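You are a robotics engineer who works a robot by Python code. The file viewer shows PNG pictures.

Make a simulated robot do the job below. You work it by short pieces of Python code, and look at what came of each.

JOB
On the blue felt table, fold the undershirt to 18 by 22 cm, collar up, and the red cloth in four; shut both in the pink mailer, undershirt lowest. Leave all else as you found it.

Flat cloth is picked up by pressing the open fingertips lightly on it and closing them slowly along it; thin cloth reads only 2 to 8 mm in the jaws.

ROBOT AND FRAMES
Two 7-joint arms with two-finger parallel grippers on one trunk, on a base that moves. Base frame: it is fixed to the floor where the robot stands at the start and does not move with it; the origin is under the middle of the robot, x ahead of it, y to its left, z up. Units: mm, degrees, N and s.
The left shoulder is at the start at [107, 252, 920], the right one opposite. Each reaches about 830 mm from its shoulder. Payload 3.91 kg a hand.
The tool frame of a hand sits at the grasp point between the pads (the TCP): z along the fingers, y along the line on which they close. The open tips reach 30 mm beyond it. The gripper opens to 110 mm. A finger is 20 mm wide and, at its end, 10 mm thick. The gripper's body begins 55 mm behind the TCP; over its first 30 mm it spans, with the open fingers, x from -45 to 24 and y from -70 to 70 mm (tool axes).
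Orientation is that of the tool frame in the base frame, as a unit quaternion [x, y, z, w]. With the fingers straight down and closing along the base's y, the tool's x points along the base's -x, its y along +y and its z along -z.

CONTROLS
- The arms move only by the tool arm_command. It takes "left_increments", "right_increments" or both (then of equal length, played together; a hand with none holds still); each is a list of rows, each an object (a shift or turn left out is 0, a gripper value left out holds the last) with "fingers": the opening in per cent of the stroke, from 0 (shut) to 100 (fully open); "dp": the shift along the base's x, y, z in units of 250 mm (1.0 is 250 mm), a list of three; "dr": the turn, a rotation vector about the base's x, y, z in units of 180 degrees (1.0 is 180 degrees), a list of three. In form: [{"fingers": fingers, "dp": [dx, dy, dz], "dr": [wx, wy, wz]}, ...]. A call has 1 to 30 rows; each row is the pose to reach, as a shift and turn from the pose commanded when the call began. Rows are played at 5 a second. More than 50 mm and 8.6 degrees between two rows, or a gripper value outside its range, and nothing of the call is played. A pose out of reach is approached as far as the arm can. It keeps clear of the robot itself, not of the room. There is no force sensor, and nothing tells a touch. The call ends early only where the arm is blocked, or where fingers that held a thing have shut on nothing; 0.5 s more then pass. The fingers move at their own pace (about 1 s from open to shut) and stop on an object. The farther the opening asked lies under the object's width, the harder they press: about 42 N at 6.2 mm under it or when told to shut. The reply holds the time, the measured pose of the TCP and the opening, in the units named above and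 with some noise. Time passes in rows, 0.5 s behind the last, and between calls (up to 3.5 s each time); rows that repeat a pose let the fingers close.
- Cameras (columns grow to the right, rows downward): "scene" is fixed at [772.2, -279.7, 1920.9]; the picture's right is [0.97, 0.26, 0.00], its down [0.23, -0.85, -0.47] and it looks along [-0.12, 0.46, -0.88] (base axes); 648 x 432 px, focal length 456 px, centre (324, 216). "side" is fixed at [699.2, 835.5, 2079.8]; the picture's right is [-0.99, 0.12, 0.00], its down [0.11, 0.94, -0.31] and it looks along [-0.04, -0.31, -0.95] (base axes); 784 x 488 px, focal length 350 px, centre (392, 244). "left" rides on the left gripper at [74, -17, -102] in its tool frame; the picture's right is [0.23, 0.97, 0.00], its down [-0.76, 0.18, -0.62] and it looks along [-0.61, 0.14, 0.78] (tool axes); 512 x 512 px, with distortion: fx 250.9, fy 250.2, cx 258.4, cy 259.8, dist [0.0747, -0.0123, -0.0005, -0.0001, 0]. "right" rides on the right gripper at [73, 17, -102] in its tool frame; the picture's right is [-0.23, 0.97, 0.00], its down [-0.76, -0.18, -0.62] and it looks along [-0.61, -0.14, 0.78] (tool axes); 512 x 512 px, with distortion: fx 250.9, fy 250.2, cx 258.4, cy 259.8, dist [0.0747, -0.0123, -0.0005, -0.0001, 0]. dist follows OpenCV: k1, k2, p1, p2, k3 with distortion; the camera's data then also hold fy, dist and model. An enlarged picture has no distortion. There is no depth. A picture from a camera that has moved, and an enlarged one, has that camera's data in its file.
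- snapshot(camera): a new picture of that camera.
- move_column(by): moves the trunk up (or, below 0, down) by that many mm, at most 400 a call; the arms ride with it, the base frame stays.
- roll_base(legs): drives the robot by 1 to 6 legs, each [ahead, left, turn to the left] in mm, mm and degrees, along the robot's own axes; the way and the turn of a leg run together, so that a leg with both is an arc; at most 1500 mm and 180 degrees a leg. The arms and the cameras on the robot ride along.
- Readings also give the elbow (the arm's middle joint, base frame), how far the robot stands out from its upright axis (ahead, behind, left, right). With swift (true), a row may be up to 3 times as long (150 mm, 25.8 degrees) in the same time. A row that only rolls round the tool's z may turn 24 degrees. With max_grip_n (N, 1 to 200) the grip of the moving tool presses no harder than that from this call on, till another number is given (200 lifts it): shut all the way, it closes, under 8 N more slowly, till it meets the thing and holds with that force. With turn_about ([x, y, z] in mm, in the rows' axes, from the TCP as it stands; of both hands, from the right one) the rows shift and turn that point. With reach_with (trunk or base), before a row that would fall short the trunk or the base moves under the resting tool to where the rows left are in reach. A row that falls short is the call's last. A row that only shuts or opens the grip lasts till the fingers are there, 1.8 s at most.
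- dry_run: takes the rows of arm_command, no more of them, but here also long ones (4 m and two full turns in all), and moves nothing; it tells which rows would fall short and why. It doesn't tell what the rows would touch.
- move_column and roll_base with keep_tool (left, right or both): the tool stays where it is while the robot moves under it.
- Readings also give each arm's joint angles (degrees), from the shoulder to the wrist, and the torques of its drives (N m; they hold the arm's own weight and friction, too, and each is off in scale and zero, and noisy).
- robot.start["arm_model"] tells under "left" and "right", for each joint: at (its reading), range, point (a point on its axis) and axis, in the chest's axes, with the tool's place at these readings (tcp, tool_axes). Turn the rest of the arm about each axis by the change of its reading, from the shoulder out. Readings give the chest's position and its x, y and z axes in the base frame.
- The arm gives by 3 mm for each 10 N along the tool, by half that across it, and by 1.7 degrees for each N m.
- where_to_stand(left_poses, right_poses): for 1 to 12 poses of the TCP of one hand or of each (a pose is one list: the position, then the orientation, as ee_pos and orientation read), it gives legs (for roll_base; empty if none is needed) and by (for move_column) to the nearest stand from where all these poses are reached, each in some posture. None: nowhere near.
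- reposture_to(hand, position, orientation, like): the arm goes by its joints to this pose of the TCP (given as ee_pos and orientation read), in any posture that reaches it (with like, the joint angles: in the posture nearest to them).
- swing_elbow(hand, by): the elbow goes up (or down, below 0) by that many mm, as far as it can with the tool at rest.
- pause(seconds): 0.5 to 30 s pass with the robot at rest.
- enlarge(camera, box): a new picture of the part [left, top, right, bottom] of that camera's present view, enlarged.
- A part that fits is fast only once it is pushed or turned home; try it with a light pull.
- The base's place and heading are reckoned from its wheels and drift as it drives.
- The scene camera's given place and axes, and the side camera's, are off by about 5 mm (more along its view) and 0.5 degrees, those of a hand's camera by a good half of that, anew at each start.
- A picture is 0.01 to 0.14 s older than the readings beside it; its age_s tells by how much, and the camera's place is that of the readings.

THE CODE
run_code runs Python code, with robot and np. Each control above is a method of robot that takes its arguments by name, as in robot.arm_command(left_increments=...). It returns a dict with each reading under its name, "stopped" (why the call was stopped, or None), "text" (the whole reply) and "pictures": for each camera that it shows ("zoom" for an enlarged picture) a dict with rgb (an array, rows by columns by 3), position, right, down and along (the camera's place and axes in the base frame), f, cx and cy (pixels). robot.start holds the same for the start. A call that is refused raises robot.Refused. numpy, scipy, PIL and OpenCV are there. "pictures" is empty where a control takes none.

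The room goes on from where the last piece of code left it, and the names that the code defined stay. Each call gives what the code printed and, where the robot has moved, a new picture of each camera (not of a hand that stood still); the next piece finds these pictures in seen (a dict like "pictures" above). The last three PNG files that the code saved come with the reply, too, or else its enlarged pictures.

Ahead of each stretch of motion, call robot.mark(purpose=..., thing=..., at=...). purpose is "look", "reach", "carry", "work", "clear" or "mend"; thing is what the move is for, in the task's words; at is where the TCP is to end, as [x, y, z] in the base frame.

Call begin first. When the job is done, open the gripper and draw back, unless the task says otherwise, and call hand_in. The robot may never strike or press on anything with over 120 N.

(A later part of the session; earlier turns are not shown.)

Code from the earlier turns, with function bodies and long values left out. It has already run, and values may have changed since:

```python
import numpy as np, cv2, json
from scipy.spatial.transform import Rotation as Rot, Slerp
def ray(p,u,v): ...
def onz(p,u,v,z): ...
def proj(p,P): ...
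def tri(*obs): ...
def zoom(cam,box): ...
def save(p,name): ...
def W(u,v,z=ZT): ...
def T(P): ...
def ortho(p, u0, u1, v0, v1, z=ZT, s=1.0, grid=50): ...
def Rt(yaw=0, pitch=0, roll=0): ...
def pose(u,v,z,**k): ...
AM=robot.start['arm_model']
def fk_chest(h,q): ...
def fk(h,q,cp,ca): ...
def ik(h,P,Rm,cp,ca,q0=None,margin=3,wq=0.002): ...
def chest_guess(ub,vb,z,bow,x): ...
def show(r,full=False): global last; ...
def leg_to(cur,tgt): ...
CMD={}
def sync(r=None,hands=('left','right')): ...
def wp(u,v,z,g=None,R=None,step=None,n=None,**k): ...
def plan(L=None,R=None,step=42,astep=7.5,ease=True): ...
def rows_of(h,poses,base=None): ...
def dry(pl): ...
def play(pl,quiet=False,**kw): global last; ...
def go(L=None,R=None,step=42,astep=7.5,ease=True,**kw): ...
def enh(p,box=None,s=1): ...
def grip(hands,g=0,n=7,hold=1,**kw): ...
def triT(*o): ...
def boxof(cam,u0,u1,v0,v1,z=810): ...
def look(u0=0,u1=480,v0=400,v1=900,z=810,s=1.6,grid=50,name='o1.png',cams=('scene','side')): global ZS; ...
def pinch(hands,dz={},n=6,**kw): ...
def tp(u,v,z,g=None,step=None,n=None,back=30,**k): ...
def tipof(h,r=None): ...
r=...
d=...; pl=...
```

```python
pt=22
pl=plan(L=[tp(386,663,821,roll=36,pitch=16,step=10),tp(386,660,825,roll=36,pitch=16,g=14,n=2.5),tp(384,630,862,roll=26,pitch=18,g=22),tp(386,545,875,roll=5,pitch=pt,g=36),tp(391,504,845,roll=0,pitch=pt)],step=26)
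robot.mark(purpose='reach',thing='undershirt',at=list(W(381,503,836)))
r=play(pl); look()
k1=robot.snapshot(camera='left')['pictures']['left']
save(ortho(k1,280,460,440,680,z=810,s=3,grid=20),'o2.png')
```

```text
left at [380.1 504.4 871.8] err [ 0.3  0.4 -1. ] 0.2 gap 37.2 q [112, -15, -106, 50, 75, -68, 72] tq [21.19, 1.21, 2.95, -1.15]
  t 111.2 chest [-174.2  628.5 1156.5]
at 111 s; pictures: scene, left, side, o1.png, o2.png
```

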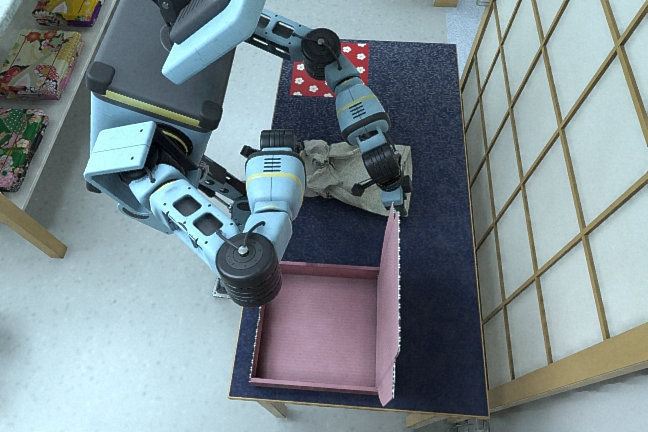

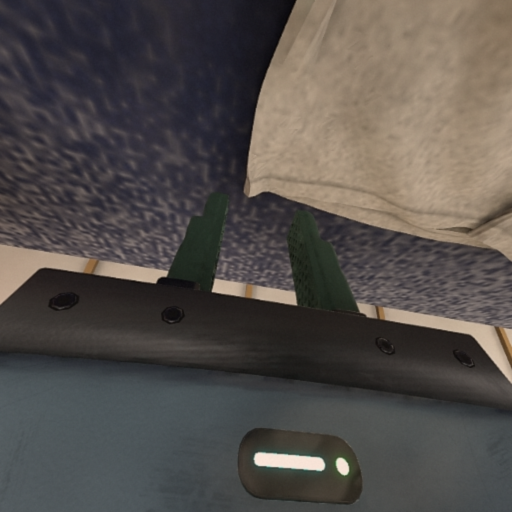

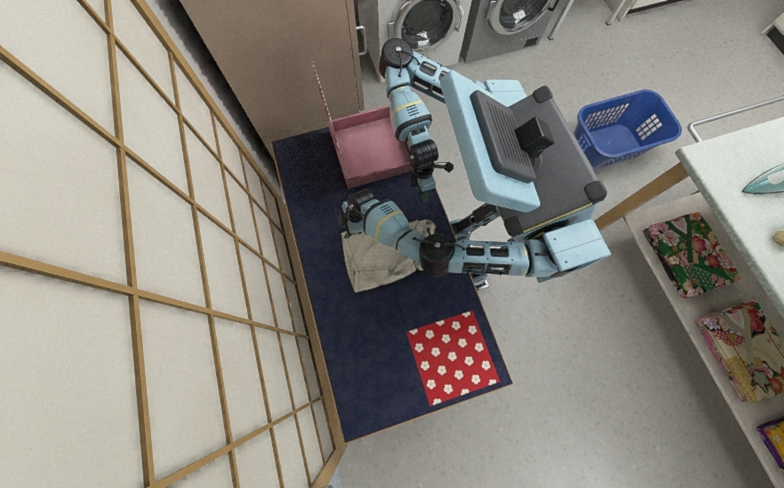

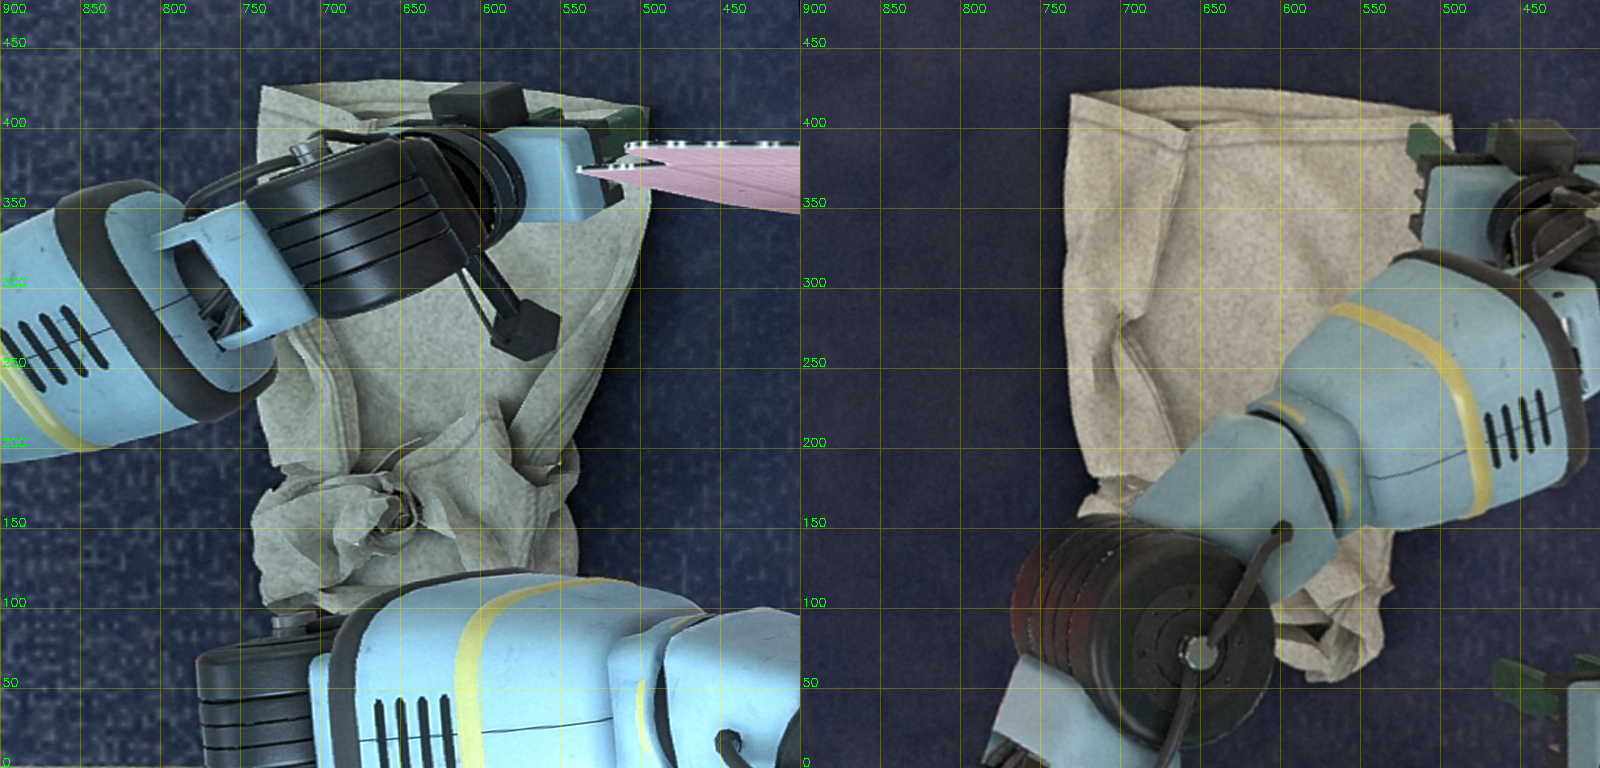

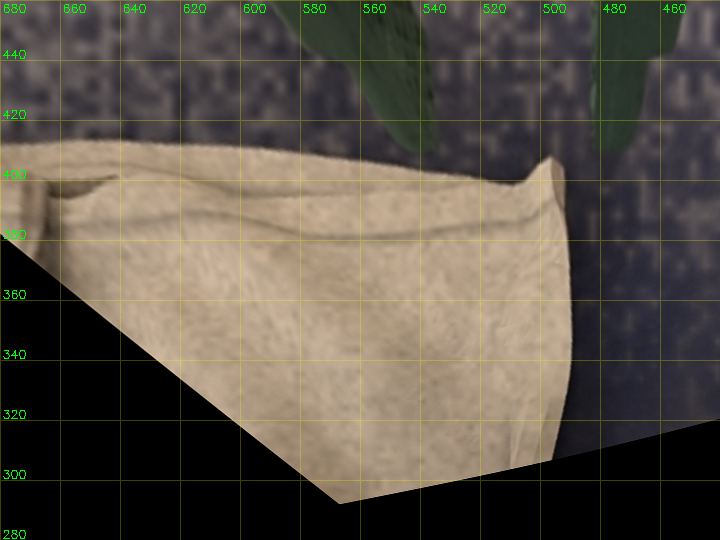

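```python
r=go(L=[tp(388,503,818,pitch=pt),tp(388,503,806.5,pitch=pt,step=6)],step=22)
print(tipof('left'))
```

```text
left at [377.6 503.6 835.3] err [0.8 0.6 1. ] 0.3 gap 37.2 q [107, -16, -107, 47, 72, -66, 72] tq [19.15, -0.15, 1.81, -1.18]
  t 112.6 chest [-174.5  628.6 1156.6]
[388.9 503.7 807.5]
at 113 s; pictures: scene, left, side
```

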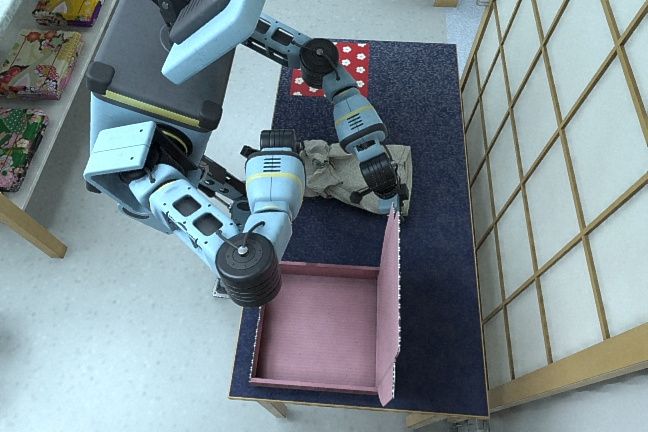

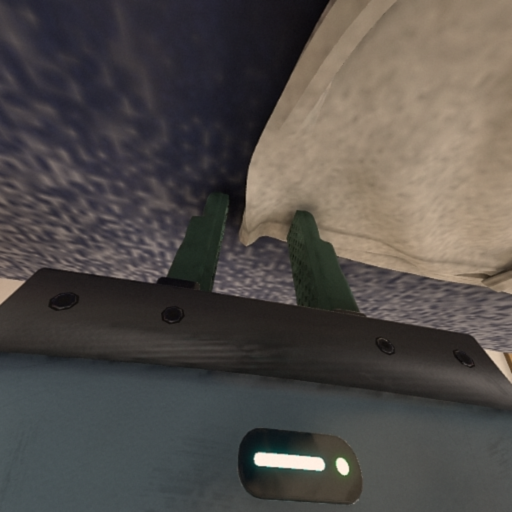

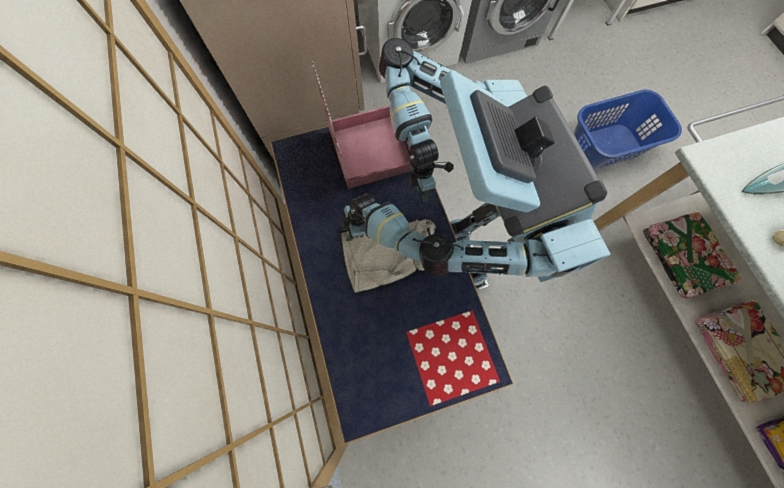

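```python
robot.mark(purpose='work',thing='undershirt',at=list(W(380,625,845)))
r=pinch(['left'],n=3)
if r['left_finger_gap']>1.5:
    pl=plan(L=[tp(389,513,836,roll=-6,pitch=pt),tp(391,548,856,roll=-16,pitch=20),tp(393,585,848,roll=-27,pitch=18),tp(394,611,821,roll=-36,pitch=16)],step=18)
    d=dry(pl)
    if 'every row' in d['text']:
        r=play(pl); look()
```

```text
left at [377.4 503.7 835.5] err [0.6 0.7 1.2] 0.3 gap 2.7 q [107, -16, -107, 47, 72, -66, 72] tq [19.31, 0.37, 2.27, -0.68]
  t 123.5 chest [-174.4  628.6 1156.5]
dry 10 rows: every row is in reach
left at [386.7 628.5 844.3] err [1.  0.5 0. ] 0.3 gap 2.7 q [101, 22, -95, 79, 84, -38, 61] tq [21.55, 0.76, 5.31, 0.52]
  t 126.0 chest [-174.4  628.3 1157.6]
at 126 s; pictures: scene, left, side, o1.png
```

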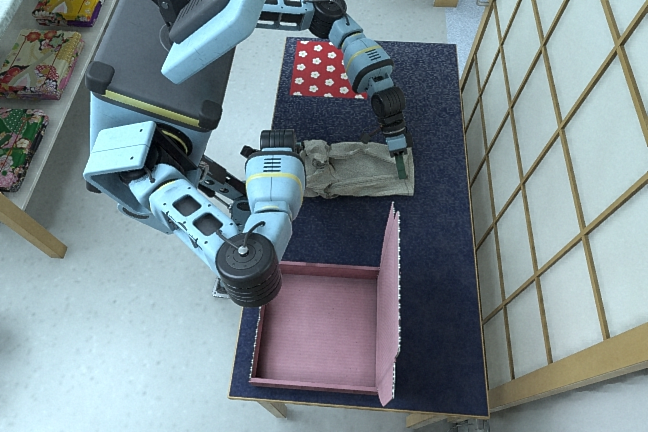

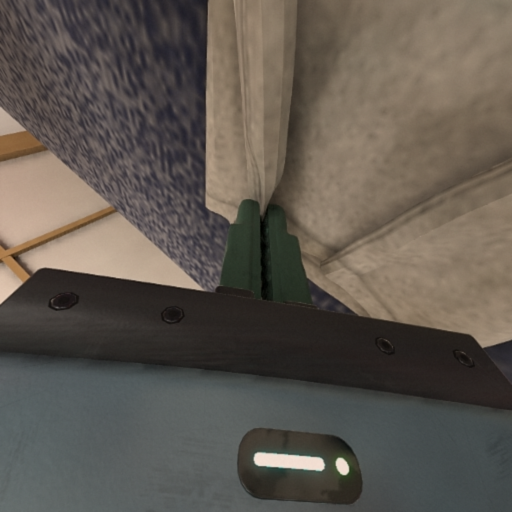

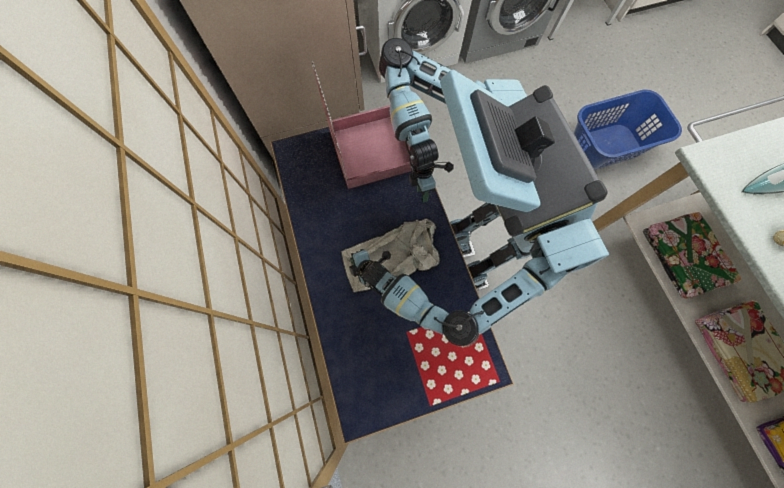

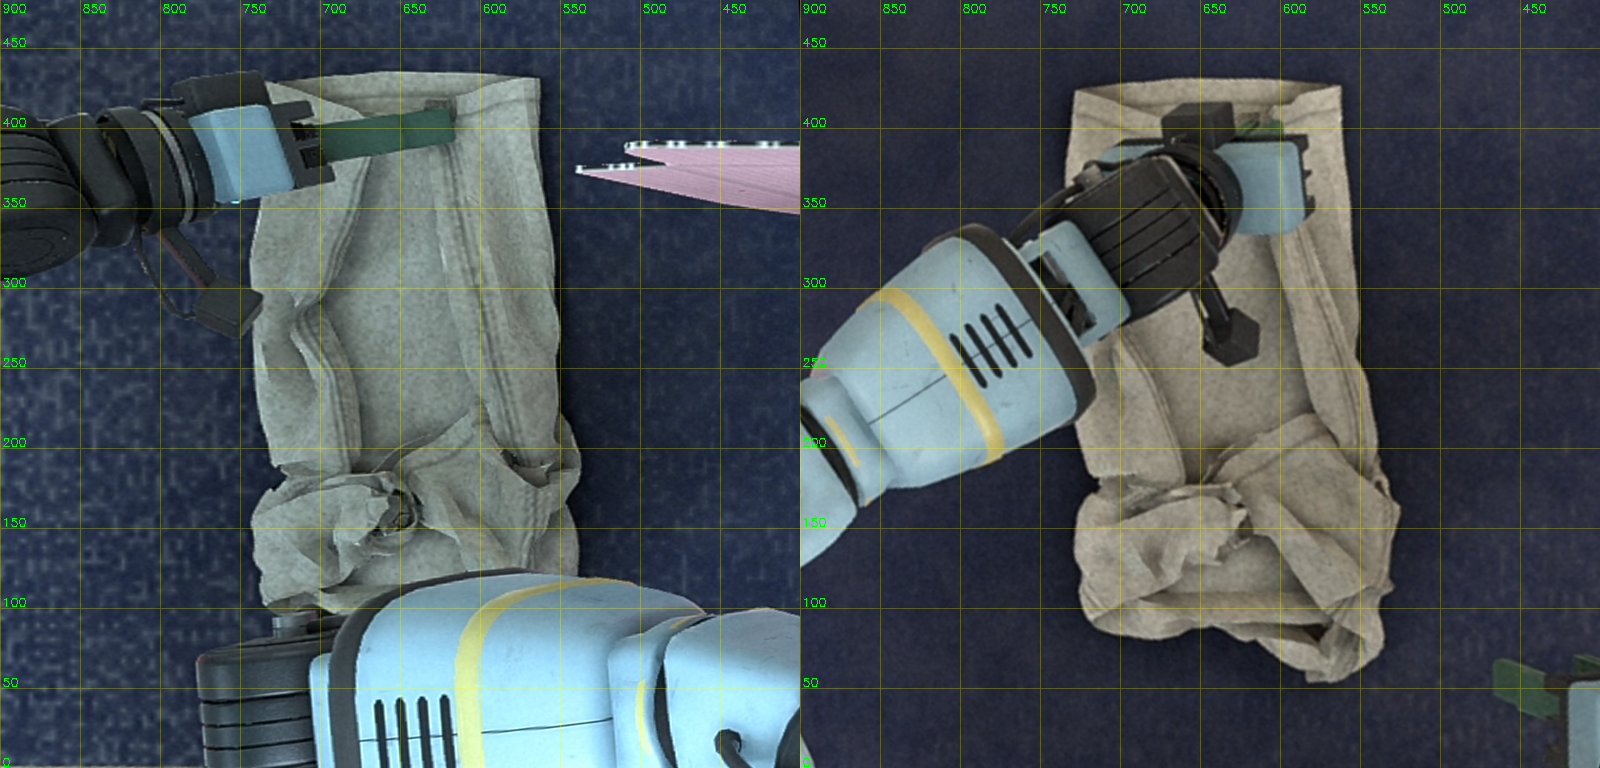

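```python
pl=plan(L=[tp(394,608,824,roll=-36,pitch=16,g=14,n=2.5),tp(388,640,865,roll=-26,pitch=14,g=24),tp(250,700,900,roll=-14,pitch=6,yaw=-40,g=40),tp(102,708,880,roll=-5,pitch=0,yaw=-90,g=50)],
        R=[None,wp(90,490,965,roll=10,yaw=10),tp(85,520,915,roll=7,yaw=50,g=50),tp(82,550,880,roll=5,yaw=90,g=60)],step=34)
d=dry(pl)
if 'every row' in d['text']:
    robot.mark(purpose='reach',thing='undershirt',at=list(W(100,706,834)))
    r=play(pl); look()
    H9={k:robot.snapshot(camera=k)['pictures'][k] for k in ('left','right')}
    save(np.hstack([ortho(H9['left'],20,220,600,780,z=820,s=3.5,grid=20),ortho(H9['right'],20,220,490,670,z=820,s=3.5,grid=20)]),'o2.png')
```

```text
dry 18 rows: every row is in reach
left at [102.8 710.8 909.7] err [ 0.8  0.2 -0.2] 0.2 gap 49.4 q [122, 31, -107, 135, 83, -72, 14] tq [14.86, 1.45, 3.59, -0.42]
right at [ 82.5 547.7 909. ] err [ 0.5  0.3 -0.9] 0.1 gap 60.7 q [128, 27, -112, 137, 84, -66, 19] tq [13.12, -0.23, 6.64, -0.46]
  t 130.4 chest [-174.1  628.5 1156.1]
at 130 s; pictures: scene, right, left, side, o1.png, o2.png
```

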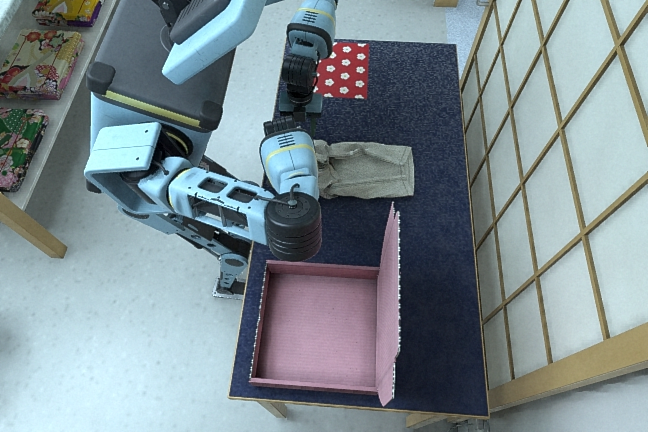

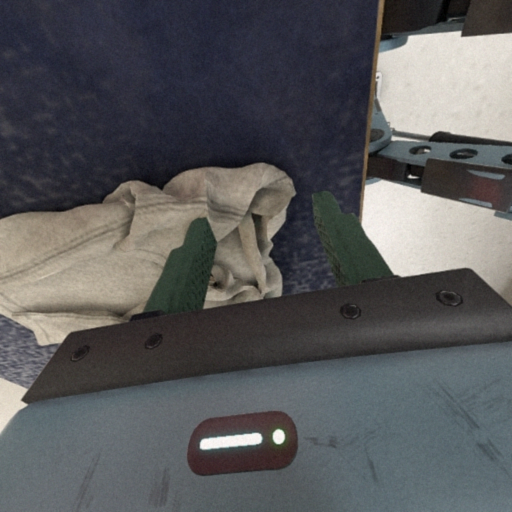

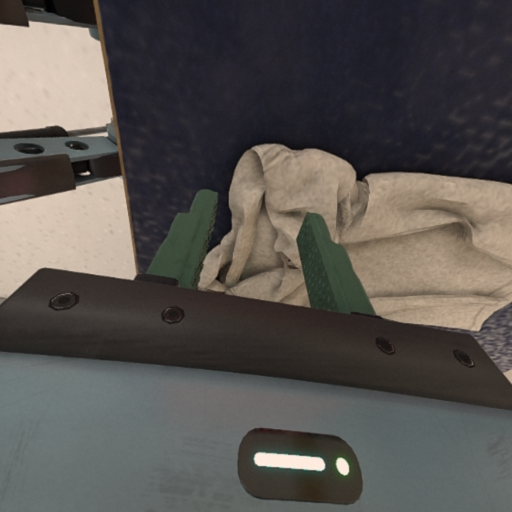

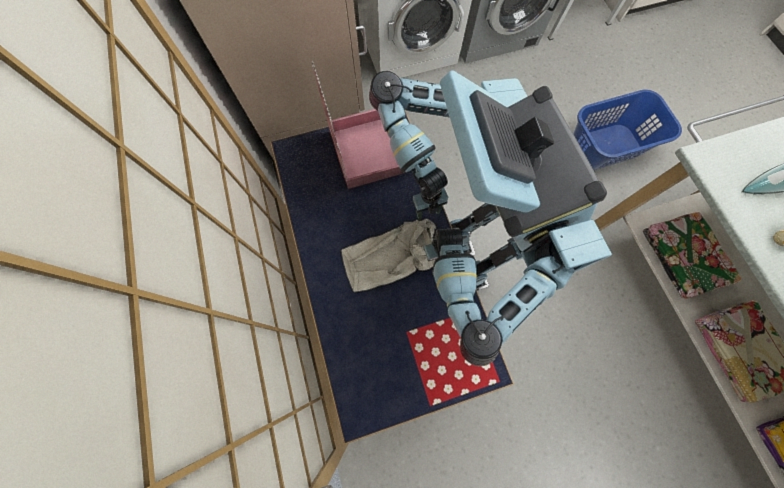

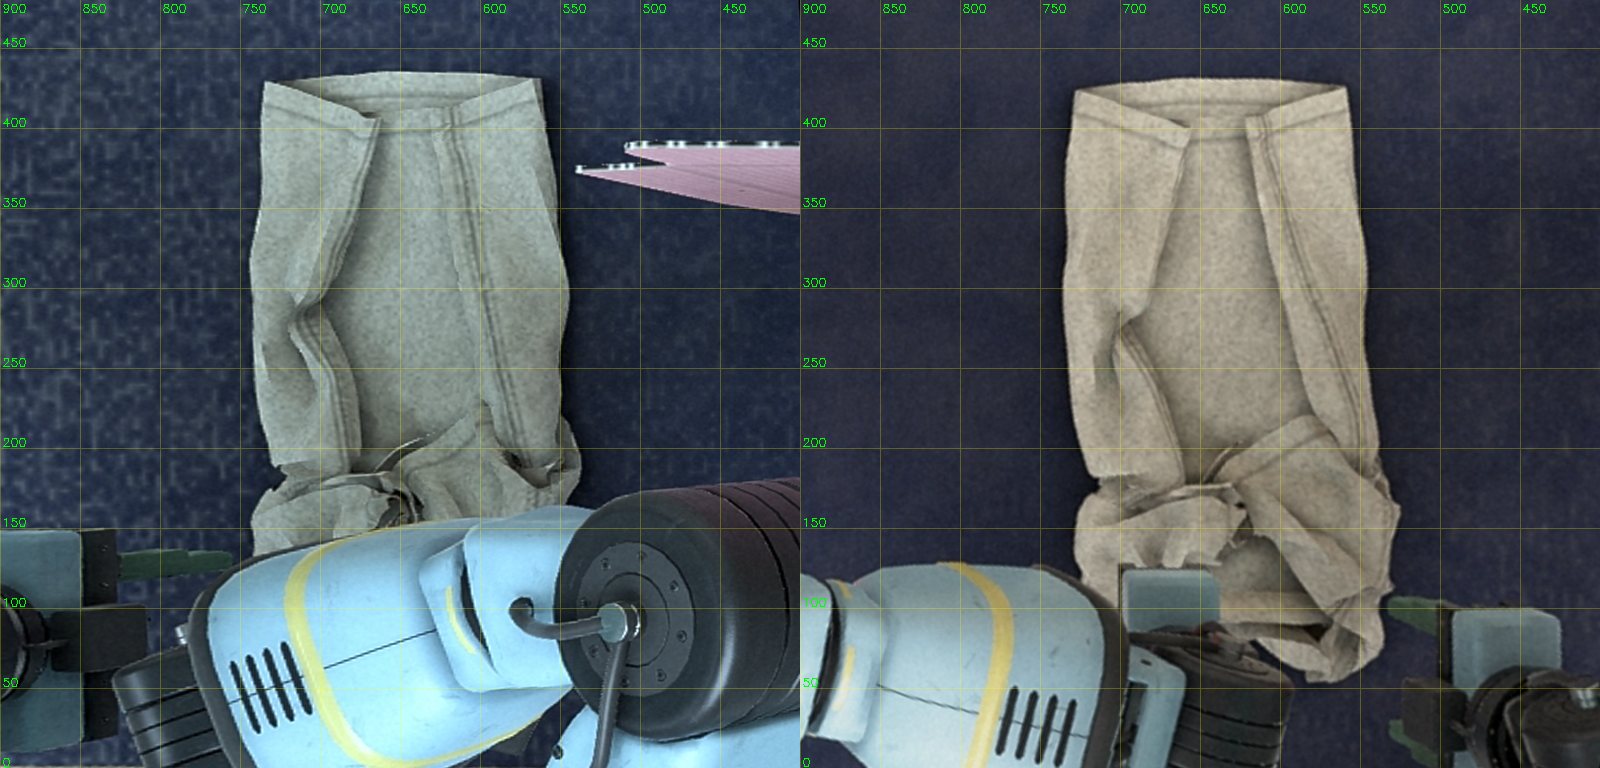

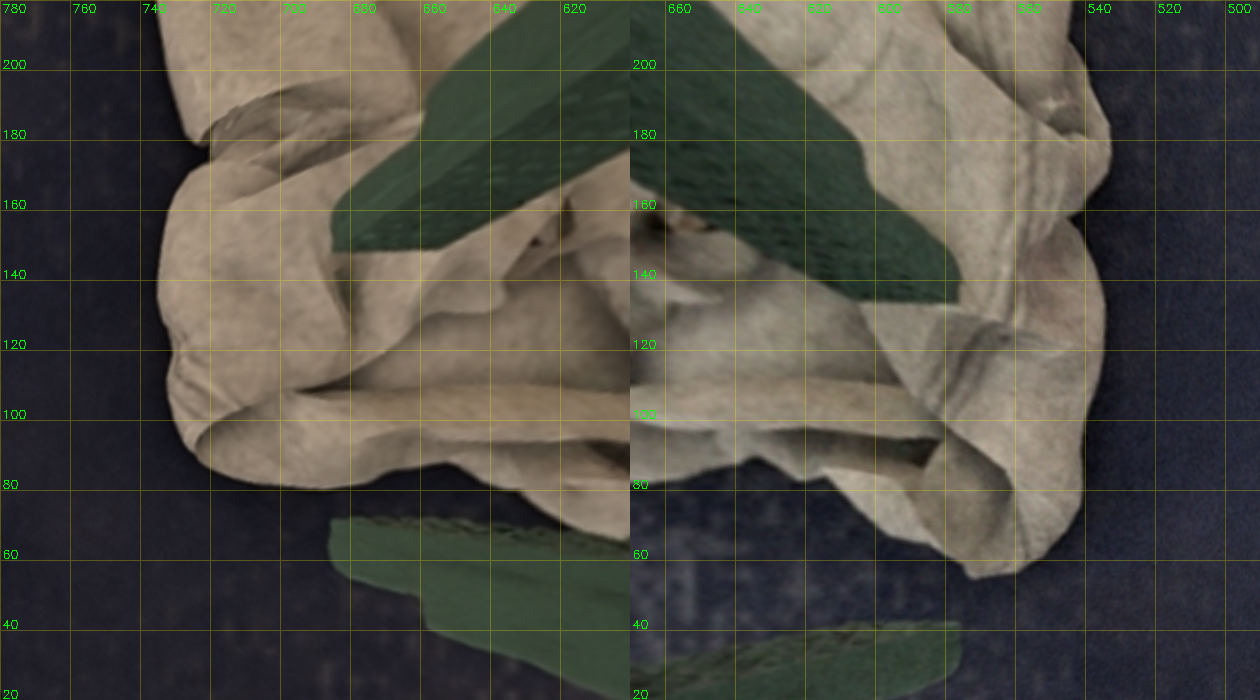

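```python
pl=plan(L=[tp(101,713,822,roll=-4,yaw=-90,g=50),tp(101,713,805.5,roll=-4,yaw=-90,step=7)],R=[tp(81,556,822,roll=4,yaw=90,g=62),tp(81,556,805.5,roll=4,yaw=90,step=7)],step=24)
d=dry(pl)
if 'every row' in d['text']:
    r=play(pl); print(tipof('left'),tipof('right'))
```

```text
dry 6 rows: every row is in reach
left at [101.7 715.  837.3] err [ 0.7 -0.1  1.9] 0.6 gap 49.4 q [114, 29, -114, 131, 70, -68, 16] tq [13.2, 2.26, 1.24, 0.67]
right at [ 81.7 554.3 837. ] err [0.7 0.4 1.6] 0.5 gap 60.7 q [118, 23, -119, 132, 70, -64, 22] tq [12.58, -1.13, 4.84, 0.38]
  t 132.1 chest [-175.4  628.3 1157.8]
[102.  712.8 807.4] [ 81.9 556.5 807.1]
at 132 s; pictures: scene, right, left, side
```

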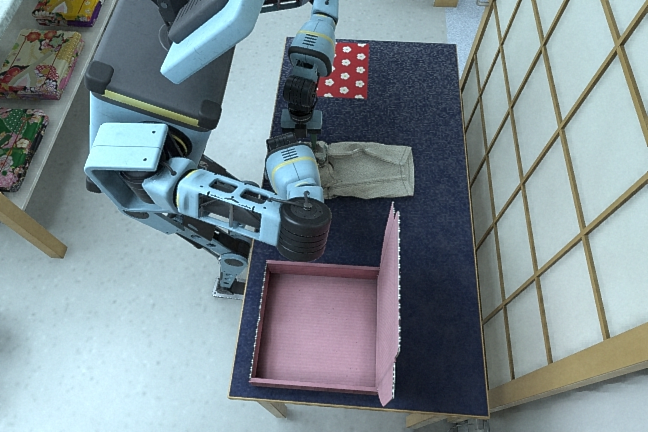

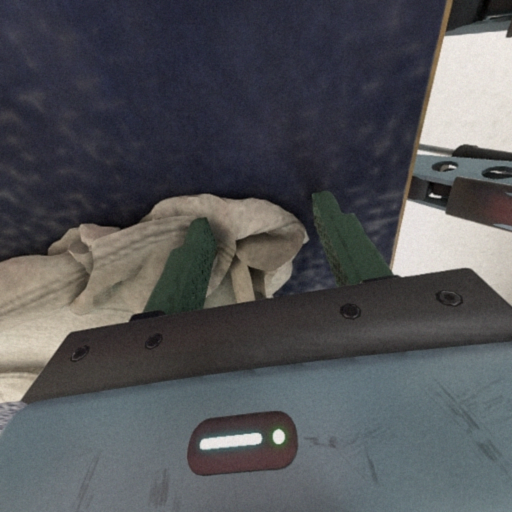

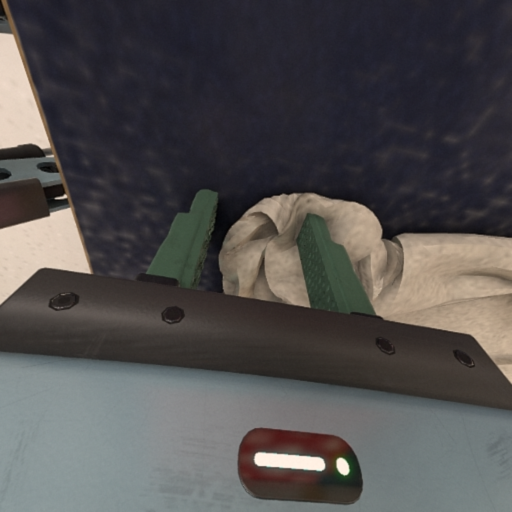

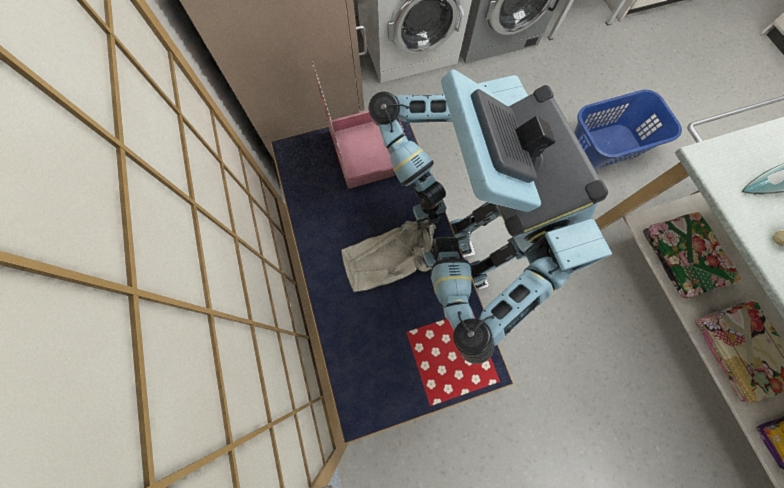

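```python
robot.mark(purpose='work',thing='undershirt',at=list(W(295,713,860)))
r=pinch(['left','right'],n=4)
pr=[(72,860,-3),(52,930,-12),(45,965,-15),(100,977,-12),(150,974,-10)]
plf=[(90,857,-3),(64,922,-12),(54,954,-15),(102,963,-12),(148,960,-10)]
if min(r['left_finger_gap'],r['right_finger_gap'])>1.5:
    pl=plan(L=[tp(u,713,z,roll=-4,yaw=-90,pitch=p) for u,z,p in plf],R=[tp(u,556,z,roll=4,yaw=90,pitch=p) for u,z,p in pr],step=22)
    d=dry(pl)
    if 'every row' in d['text']:
        r=play(pl); look()
```

```text
left at [103.1 715.5 836.7] err [2.1 0.4 1.3] 0.5 gap 3.8 q [114, 29, -114, 131, 71, -68, 15] tq [13.07, 1.74, 1.98, 1.42]
right at [ 82.8 554.4 837.5] err [1.8 0.5 2.1] 0.4 gap 4.4 q [119, 23, -119, 132, 71, -64, 22] tq [10.98, -1.75, 4.3, 0.81]
  t 135.6 chest [-174.9  628.2 1157.7]
dry 14 rows: every row is in reach
left at [153.7 715.5 989.5] err [0.5 0.4 0. ] 0.3 gap 3.8 q [126, 32, -97, 119, 108, -81, -5] tq [17.28, 1.0, 4.78, -1.45]
right at [ 156.8  553.7 1003. ] err [ 1.6 -0.2 -0.5] 0.1 gap 4.2 q [132, 29, -101, 117, 112, -78, -7] tq [15.3, -1.09, 8.11, -2.61]
  t 138.8 chest [-175.4  628.3 1160.4]
at 139 s; pictures: scene, right, left, side, o1.png
```

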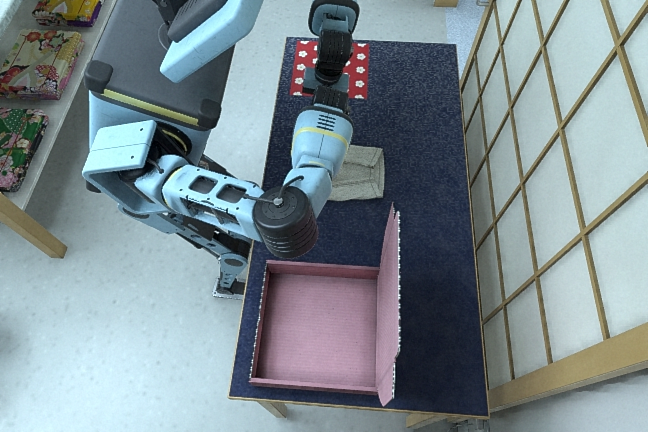

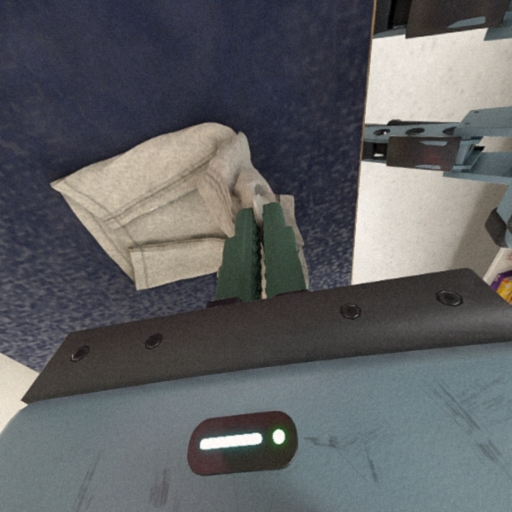

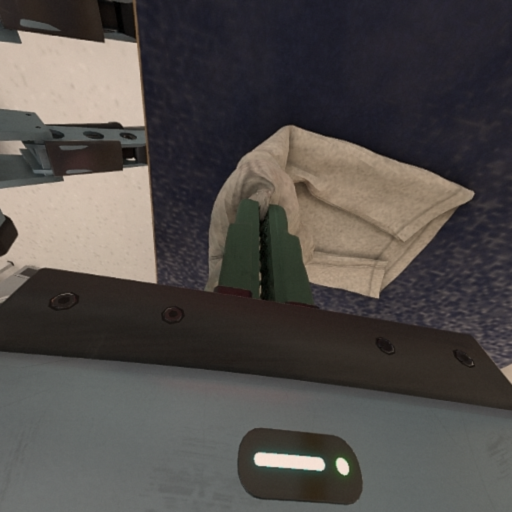

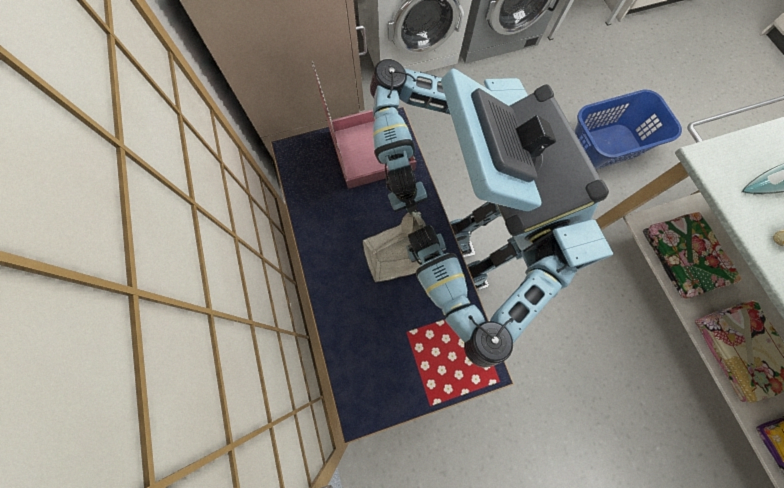

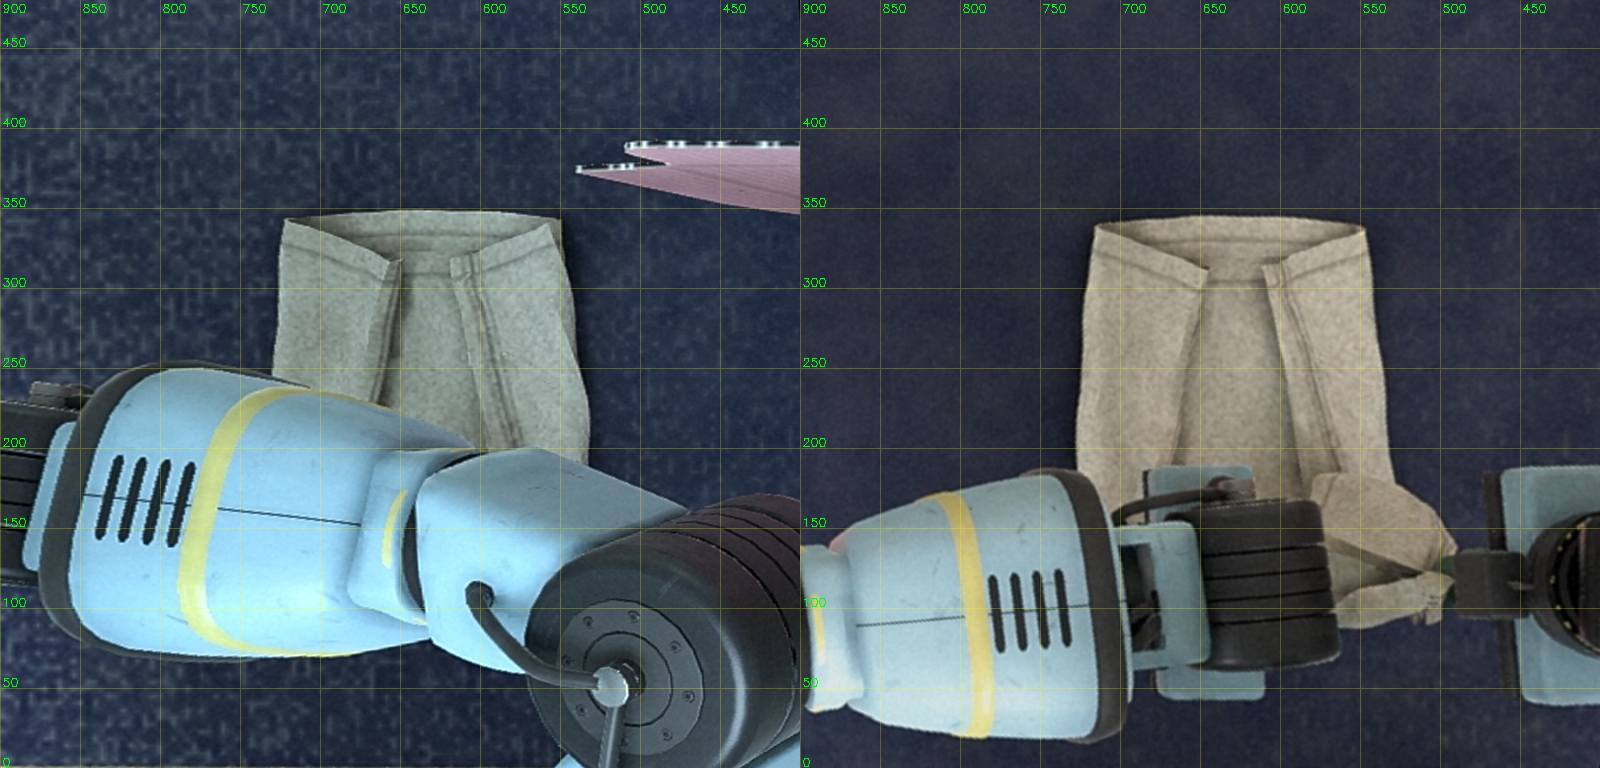

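```python
def jac(h,q,cp,ca):
    p,R,pts=fk(h,q,cp,ca); J=np.zeros((6,7))
    for i in range(7):
        q2=np.array(q,float); q2[i]+=0.1; p2,R2,_=fk(h,q2,cp,ca)
        J[:3,i]=(p2-p)/0.1; J[3:,i]=Rot.from_matrix(R2@R.T).as_rotvec()*200/0.1
    return p,R,J
def predict(h,poses,r=None):
    r=r or last; cp=np.array(r['chest position']); ca=np.array(r['chest axes']); q=np.array(r[h+'_joint angles'],float); out=[]
    rg=np.array(AM[h]['range'])
    for x in poses:
        for it in range(4):
            p,R,J=jac(h,q,cp,ca); e=np.concatenate([x['p']-p,Rot.from_matrix(x['R'].as_matrix()@R.T).as_rotvec()*200])
            q=np.clip(q+J.T@np.linalg.solve(J@J.T+0.01*np.eye(6),e),rg[:,0],rg[:,1])
        p,R,pts=fk(h,q,cp,ca); out.append((q.copy(),T(pts[3]),T(pts[5]),T(p)))
    return out
LID=np.array([[332,v,z] for v in np.arange(25,316,10) for z in np.arange(866,1200,10)]+[[332,v,z] for v in list(np.arange(320,366,5))+list(np.arange(-25,25,5)) for z in np.arange(880,1140,10)],float)
def segd(P,a,b):
    d=b-a; t=np.clip((P-a)@d/(d@d),0,1); return np.linalg.norm(P-a-np.outer(t,d),axis=1).min()
def clear(pl,h='right',pts=None):
    o=predict(h,pl[h]); P=LID if pts is None else pts
    c=[(round(segd(P,e,w)-62),round(segd(P,w,w+(t-w)*0.7)-70)) for q,e,w,t in o]
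    print(h,'forearm/hand clearance min',min(a for a,b in c),min(b for a,b in c),'end q',o[-1][0].round().tolist(),'elbow',o[-1][1]); return o
print(T(last['right_elbow']),predict('right',[CMD['right']])[0][1])
for pe in (0,10,18):
    pr=[(205,975,-5),(275,948,pe*.3),(345,890,pe*.7),(385,835,pe)]
    pl=plan(L=[tp(u-6,713,z-6*(z>850),roll=-4,yaw=-90,pitch=p) for u,z,p in pr],R=[tp(u,556,z,roll=4,yaw=90,pitch=p) for u,z,p in pr],step=22)
    clear(pl)
```

```text
[ 135.5  239.6 1232.8] [ 135.   239.9 1233. ]
right forearm/hand clearance min 27 106 end q [114.0, 12.0, -107.0, 63.0, 100.0, -71.0, -41.0] elbow [ 171.9  332.7 1135.7]
right forearm/hand clearance min 33 106 end q [116.0, 16.0, -110.0, 76.0, 89.0, -63.0, -29.0] elbow [ 168.1  308.4 1147.5]
right forearm/hand clearance min 44 107 end q [118.0, 18.0, -113.0, 84.0, 78.0, -58.0, -17.0] elbow [ 165.4  296.4 1154.5]
at 139 s; pictures: none, as the robot has not moved
```

```python
pr=[(205,975,-5),(275,948,0),(345,890,2),(385,838,4)]
plf=[(203,961,-5),(268,936,0),(333,884,2),(371,838,4)]
pl=plan(L=[tp(u,713,z,roll=-4,yaw=-90,pitch=p) for u,z,p in plf],R=[tp(u,554,z,roll=4,yaw=90,pitch=p) for u,z,p in pr],step=22)
d=dry(pl)
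if 'every row' in d['text']:
    robot.mark(purpose='work',thing='undershirt',at=list(W(371,715,868)))
    r=play(pl); look(); print(T(r['right_elbow']))
    H9={k:robot.snapshot(camera=k)['pictures'][k] for k in ('left','right')}
    save(np.hstack([ortho(H9['left'],160,460,560,780,z=820,s=2.6,grid=20),ortho(H9['right'],160,460,490,710,z=820,s=2.6,grid=20)]),'o2.png')
```

```text
dry 14 rows: every row is in reach
left at [370.1 715.7 867.9] err [1.2 0.6 0. ] 0.2 gap 3.8 q [114, 20, -103, 76, 90, -70, -33] tq [22.08, 1.62, 4.97, -0.6]
right at [383.7 552.2 866.9] err [ 0.8  0.3 -1. ] 0.3 gap 4.2 q [116, 14, -108, 69, 96, -68, -36] tq [20.93, -0.23, 7.16, -1.71]
  t 143.3 chest [-174.4  628.6 1157. ]
[ 171.1  319.5 1138.9]
at 145 s; pictures: scene, right, left, side, o1.png, o2.png
```

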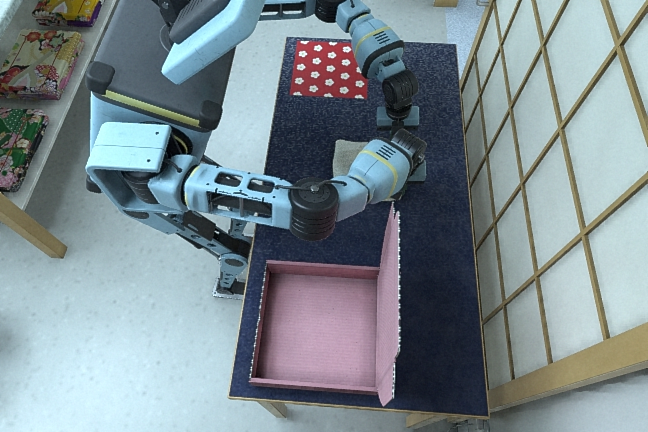

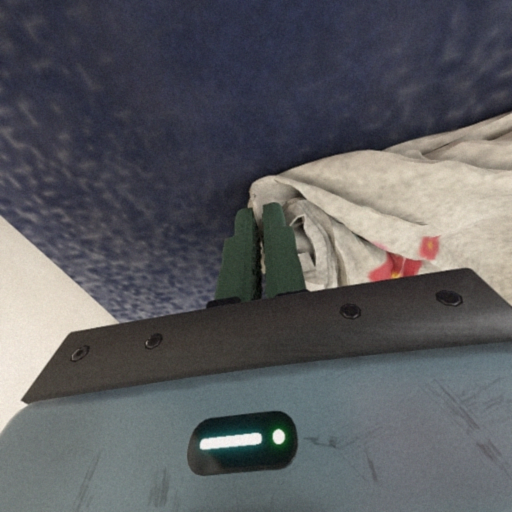

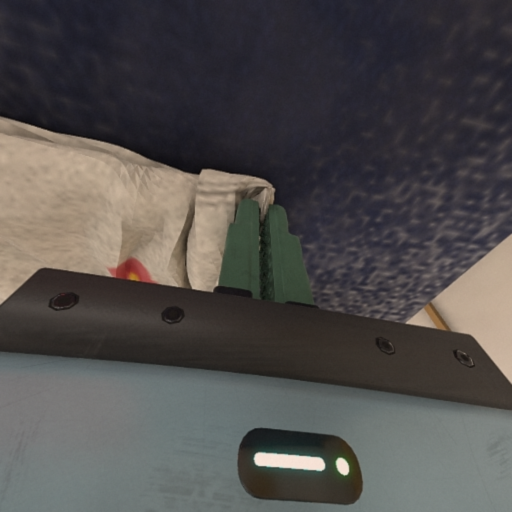

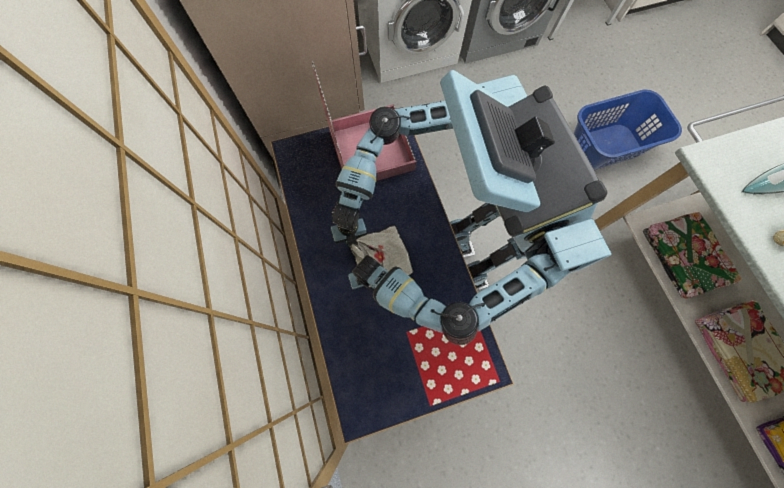

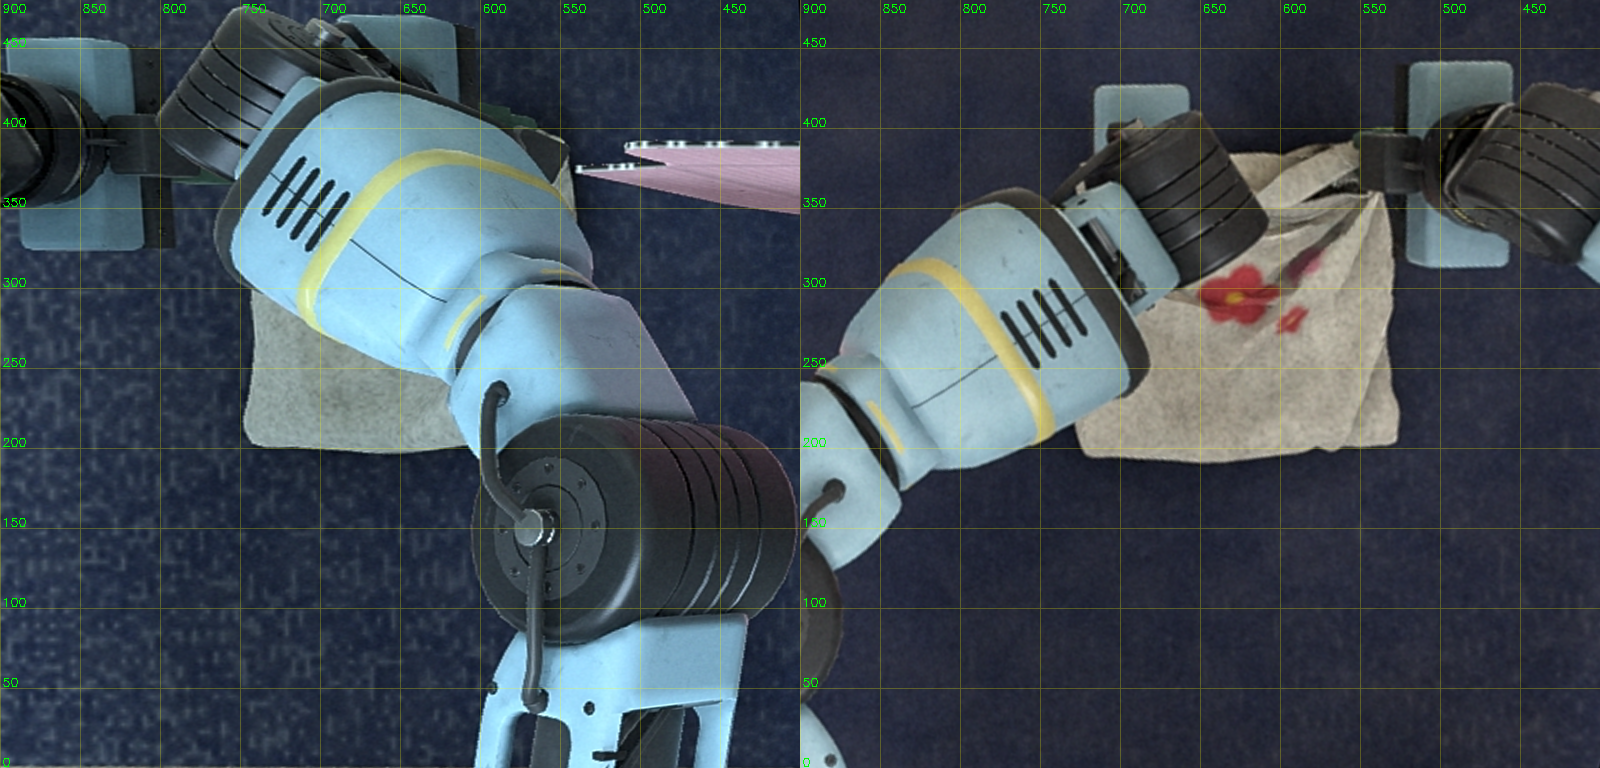

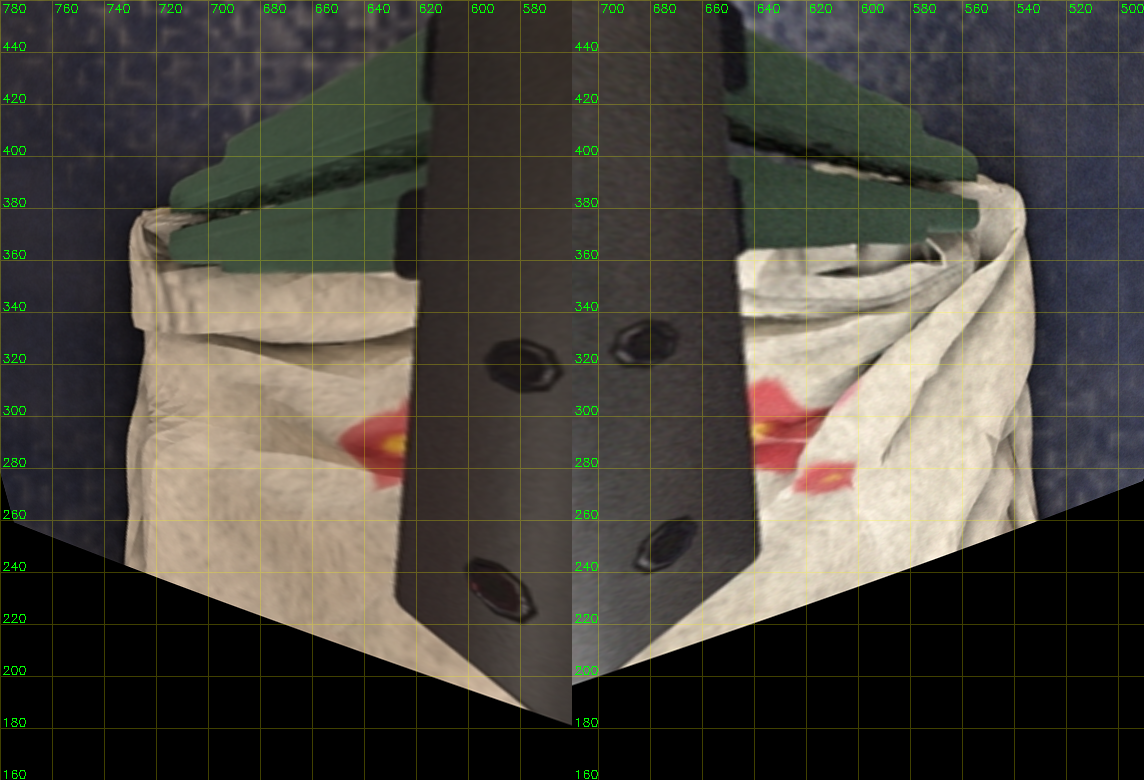

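```python
pl=plan(L=[tp(375,713,820,roll=-4,yaw=-90,pitch=4,step=10),tp(377,713,821,roll=-4,yaw=-90,pitch=4,g=22,n=3),tp(380,716,865,roll=-4,yaw=-90,pitch=4,g=28),tp(335,720,900,roll=-4,yaw=-90,pitch=8,g=30)],
        R=[tp(390,556,820,roll=4,yaw=90,pitch=4,step=10),tp(392,556,821,roll=4,yaw=90,pitch=4,g=22,n=3),tp(394,554,865,roll=4,yaw=90,pitch=6,g=28),tp(335,535,900,roll=4,yaw=90,pitch=10,g=30)],step=24)
clear(pl); d=dry(pl)
def handlook(u0,u1,v0,v1,z=820,s=2.6,name='o2.png',hands=('left','right')):
    global HL
    HL={k:robot.snapshot(camera=k)['pictures'][k] for k in hands}
    save(np.hstack([ortho(HL[k],u0,u1,v0,v1,z=z,s=s,grid=20) for k in hands]),name)
if 'every row' in d['text']:
    robot.mark(purpose='clear',thing='undershirt',at=list(W(331,722,930)))
    r=play(pl); look(130,480,480,780,s=2.4,z=820); handlook(170,460,490,770)
```

```text
right forearm/hand clearance min 25 89 end q [125.0, 25.0, -109.0, 95.0, 90.0, -68.0, -20.0] elbow [ 151.4  258.2 1191.4]
dry 11 rows: every row is in reach
left at [331.4 722.4 929.1] err [ 0.6  0.3 -0.5] 0.4 gap 29.8 q [122, 26, -104, 93, 89, -72, -22] tq [20.31, 1.01, 5.56, -1.18]
right at [330.7 533.3 929.1] err [ 0.9  0.4 -0.4] 0.1 gap 29.4 q [125, 25, -109, 94, 90, -67, -21] tq [18.19, -0.95, 8.47, -2.19]
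  t 152.3 chest [-174.3  628.4 1157.5]
at 152 s; pictures: scene, right, left, side, o1.png, o2.png
```

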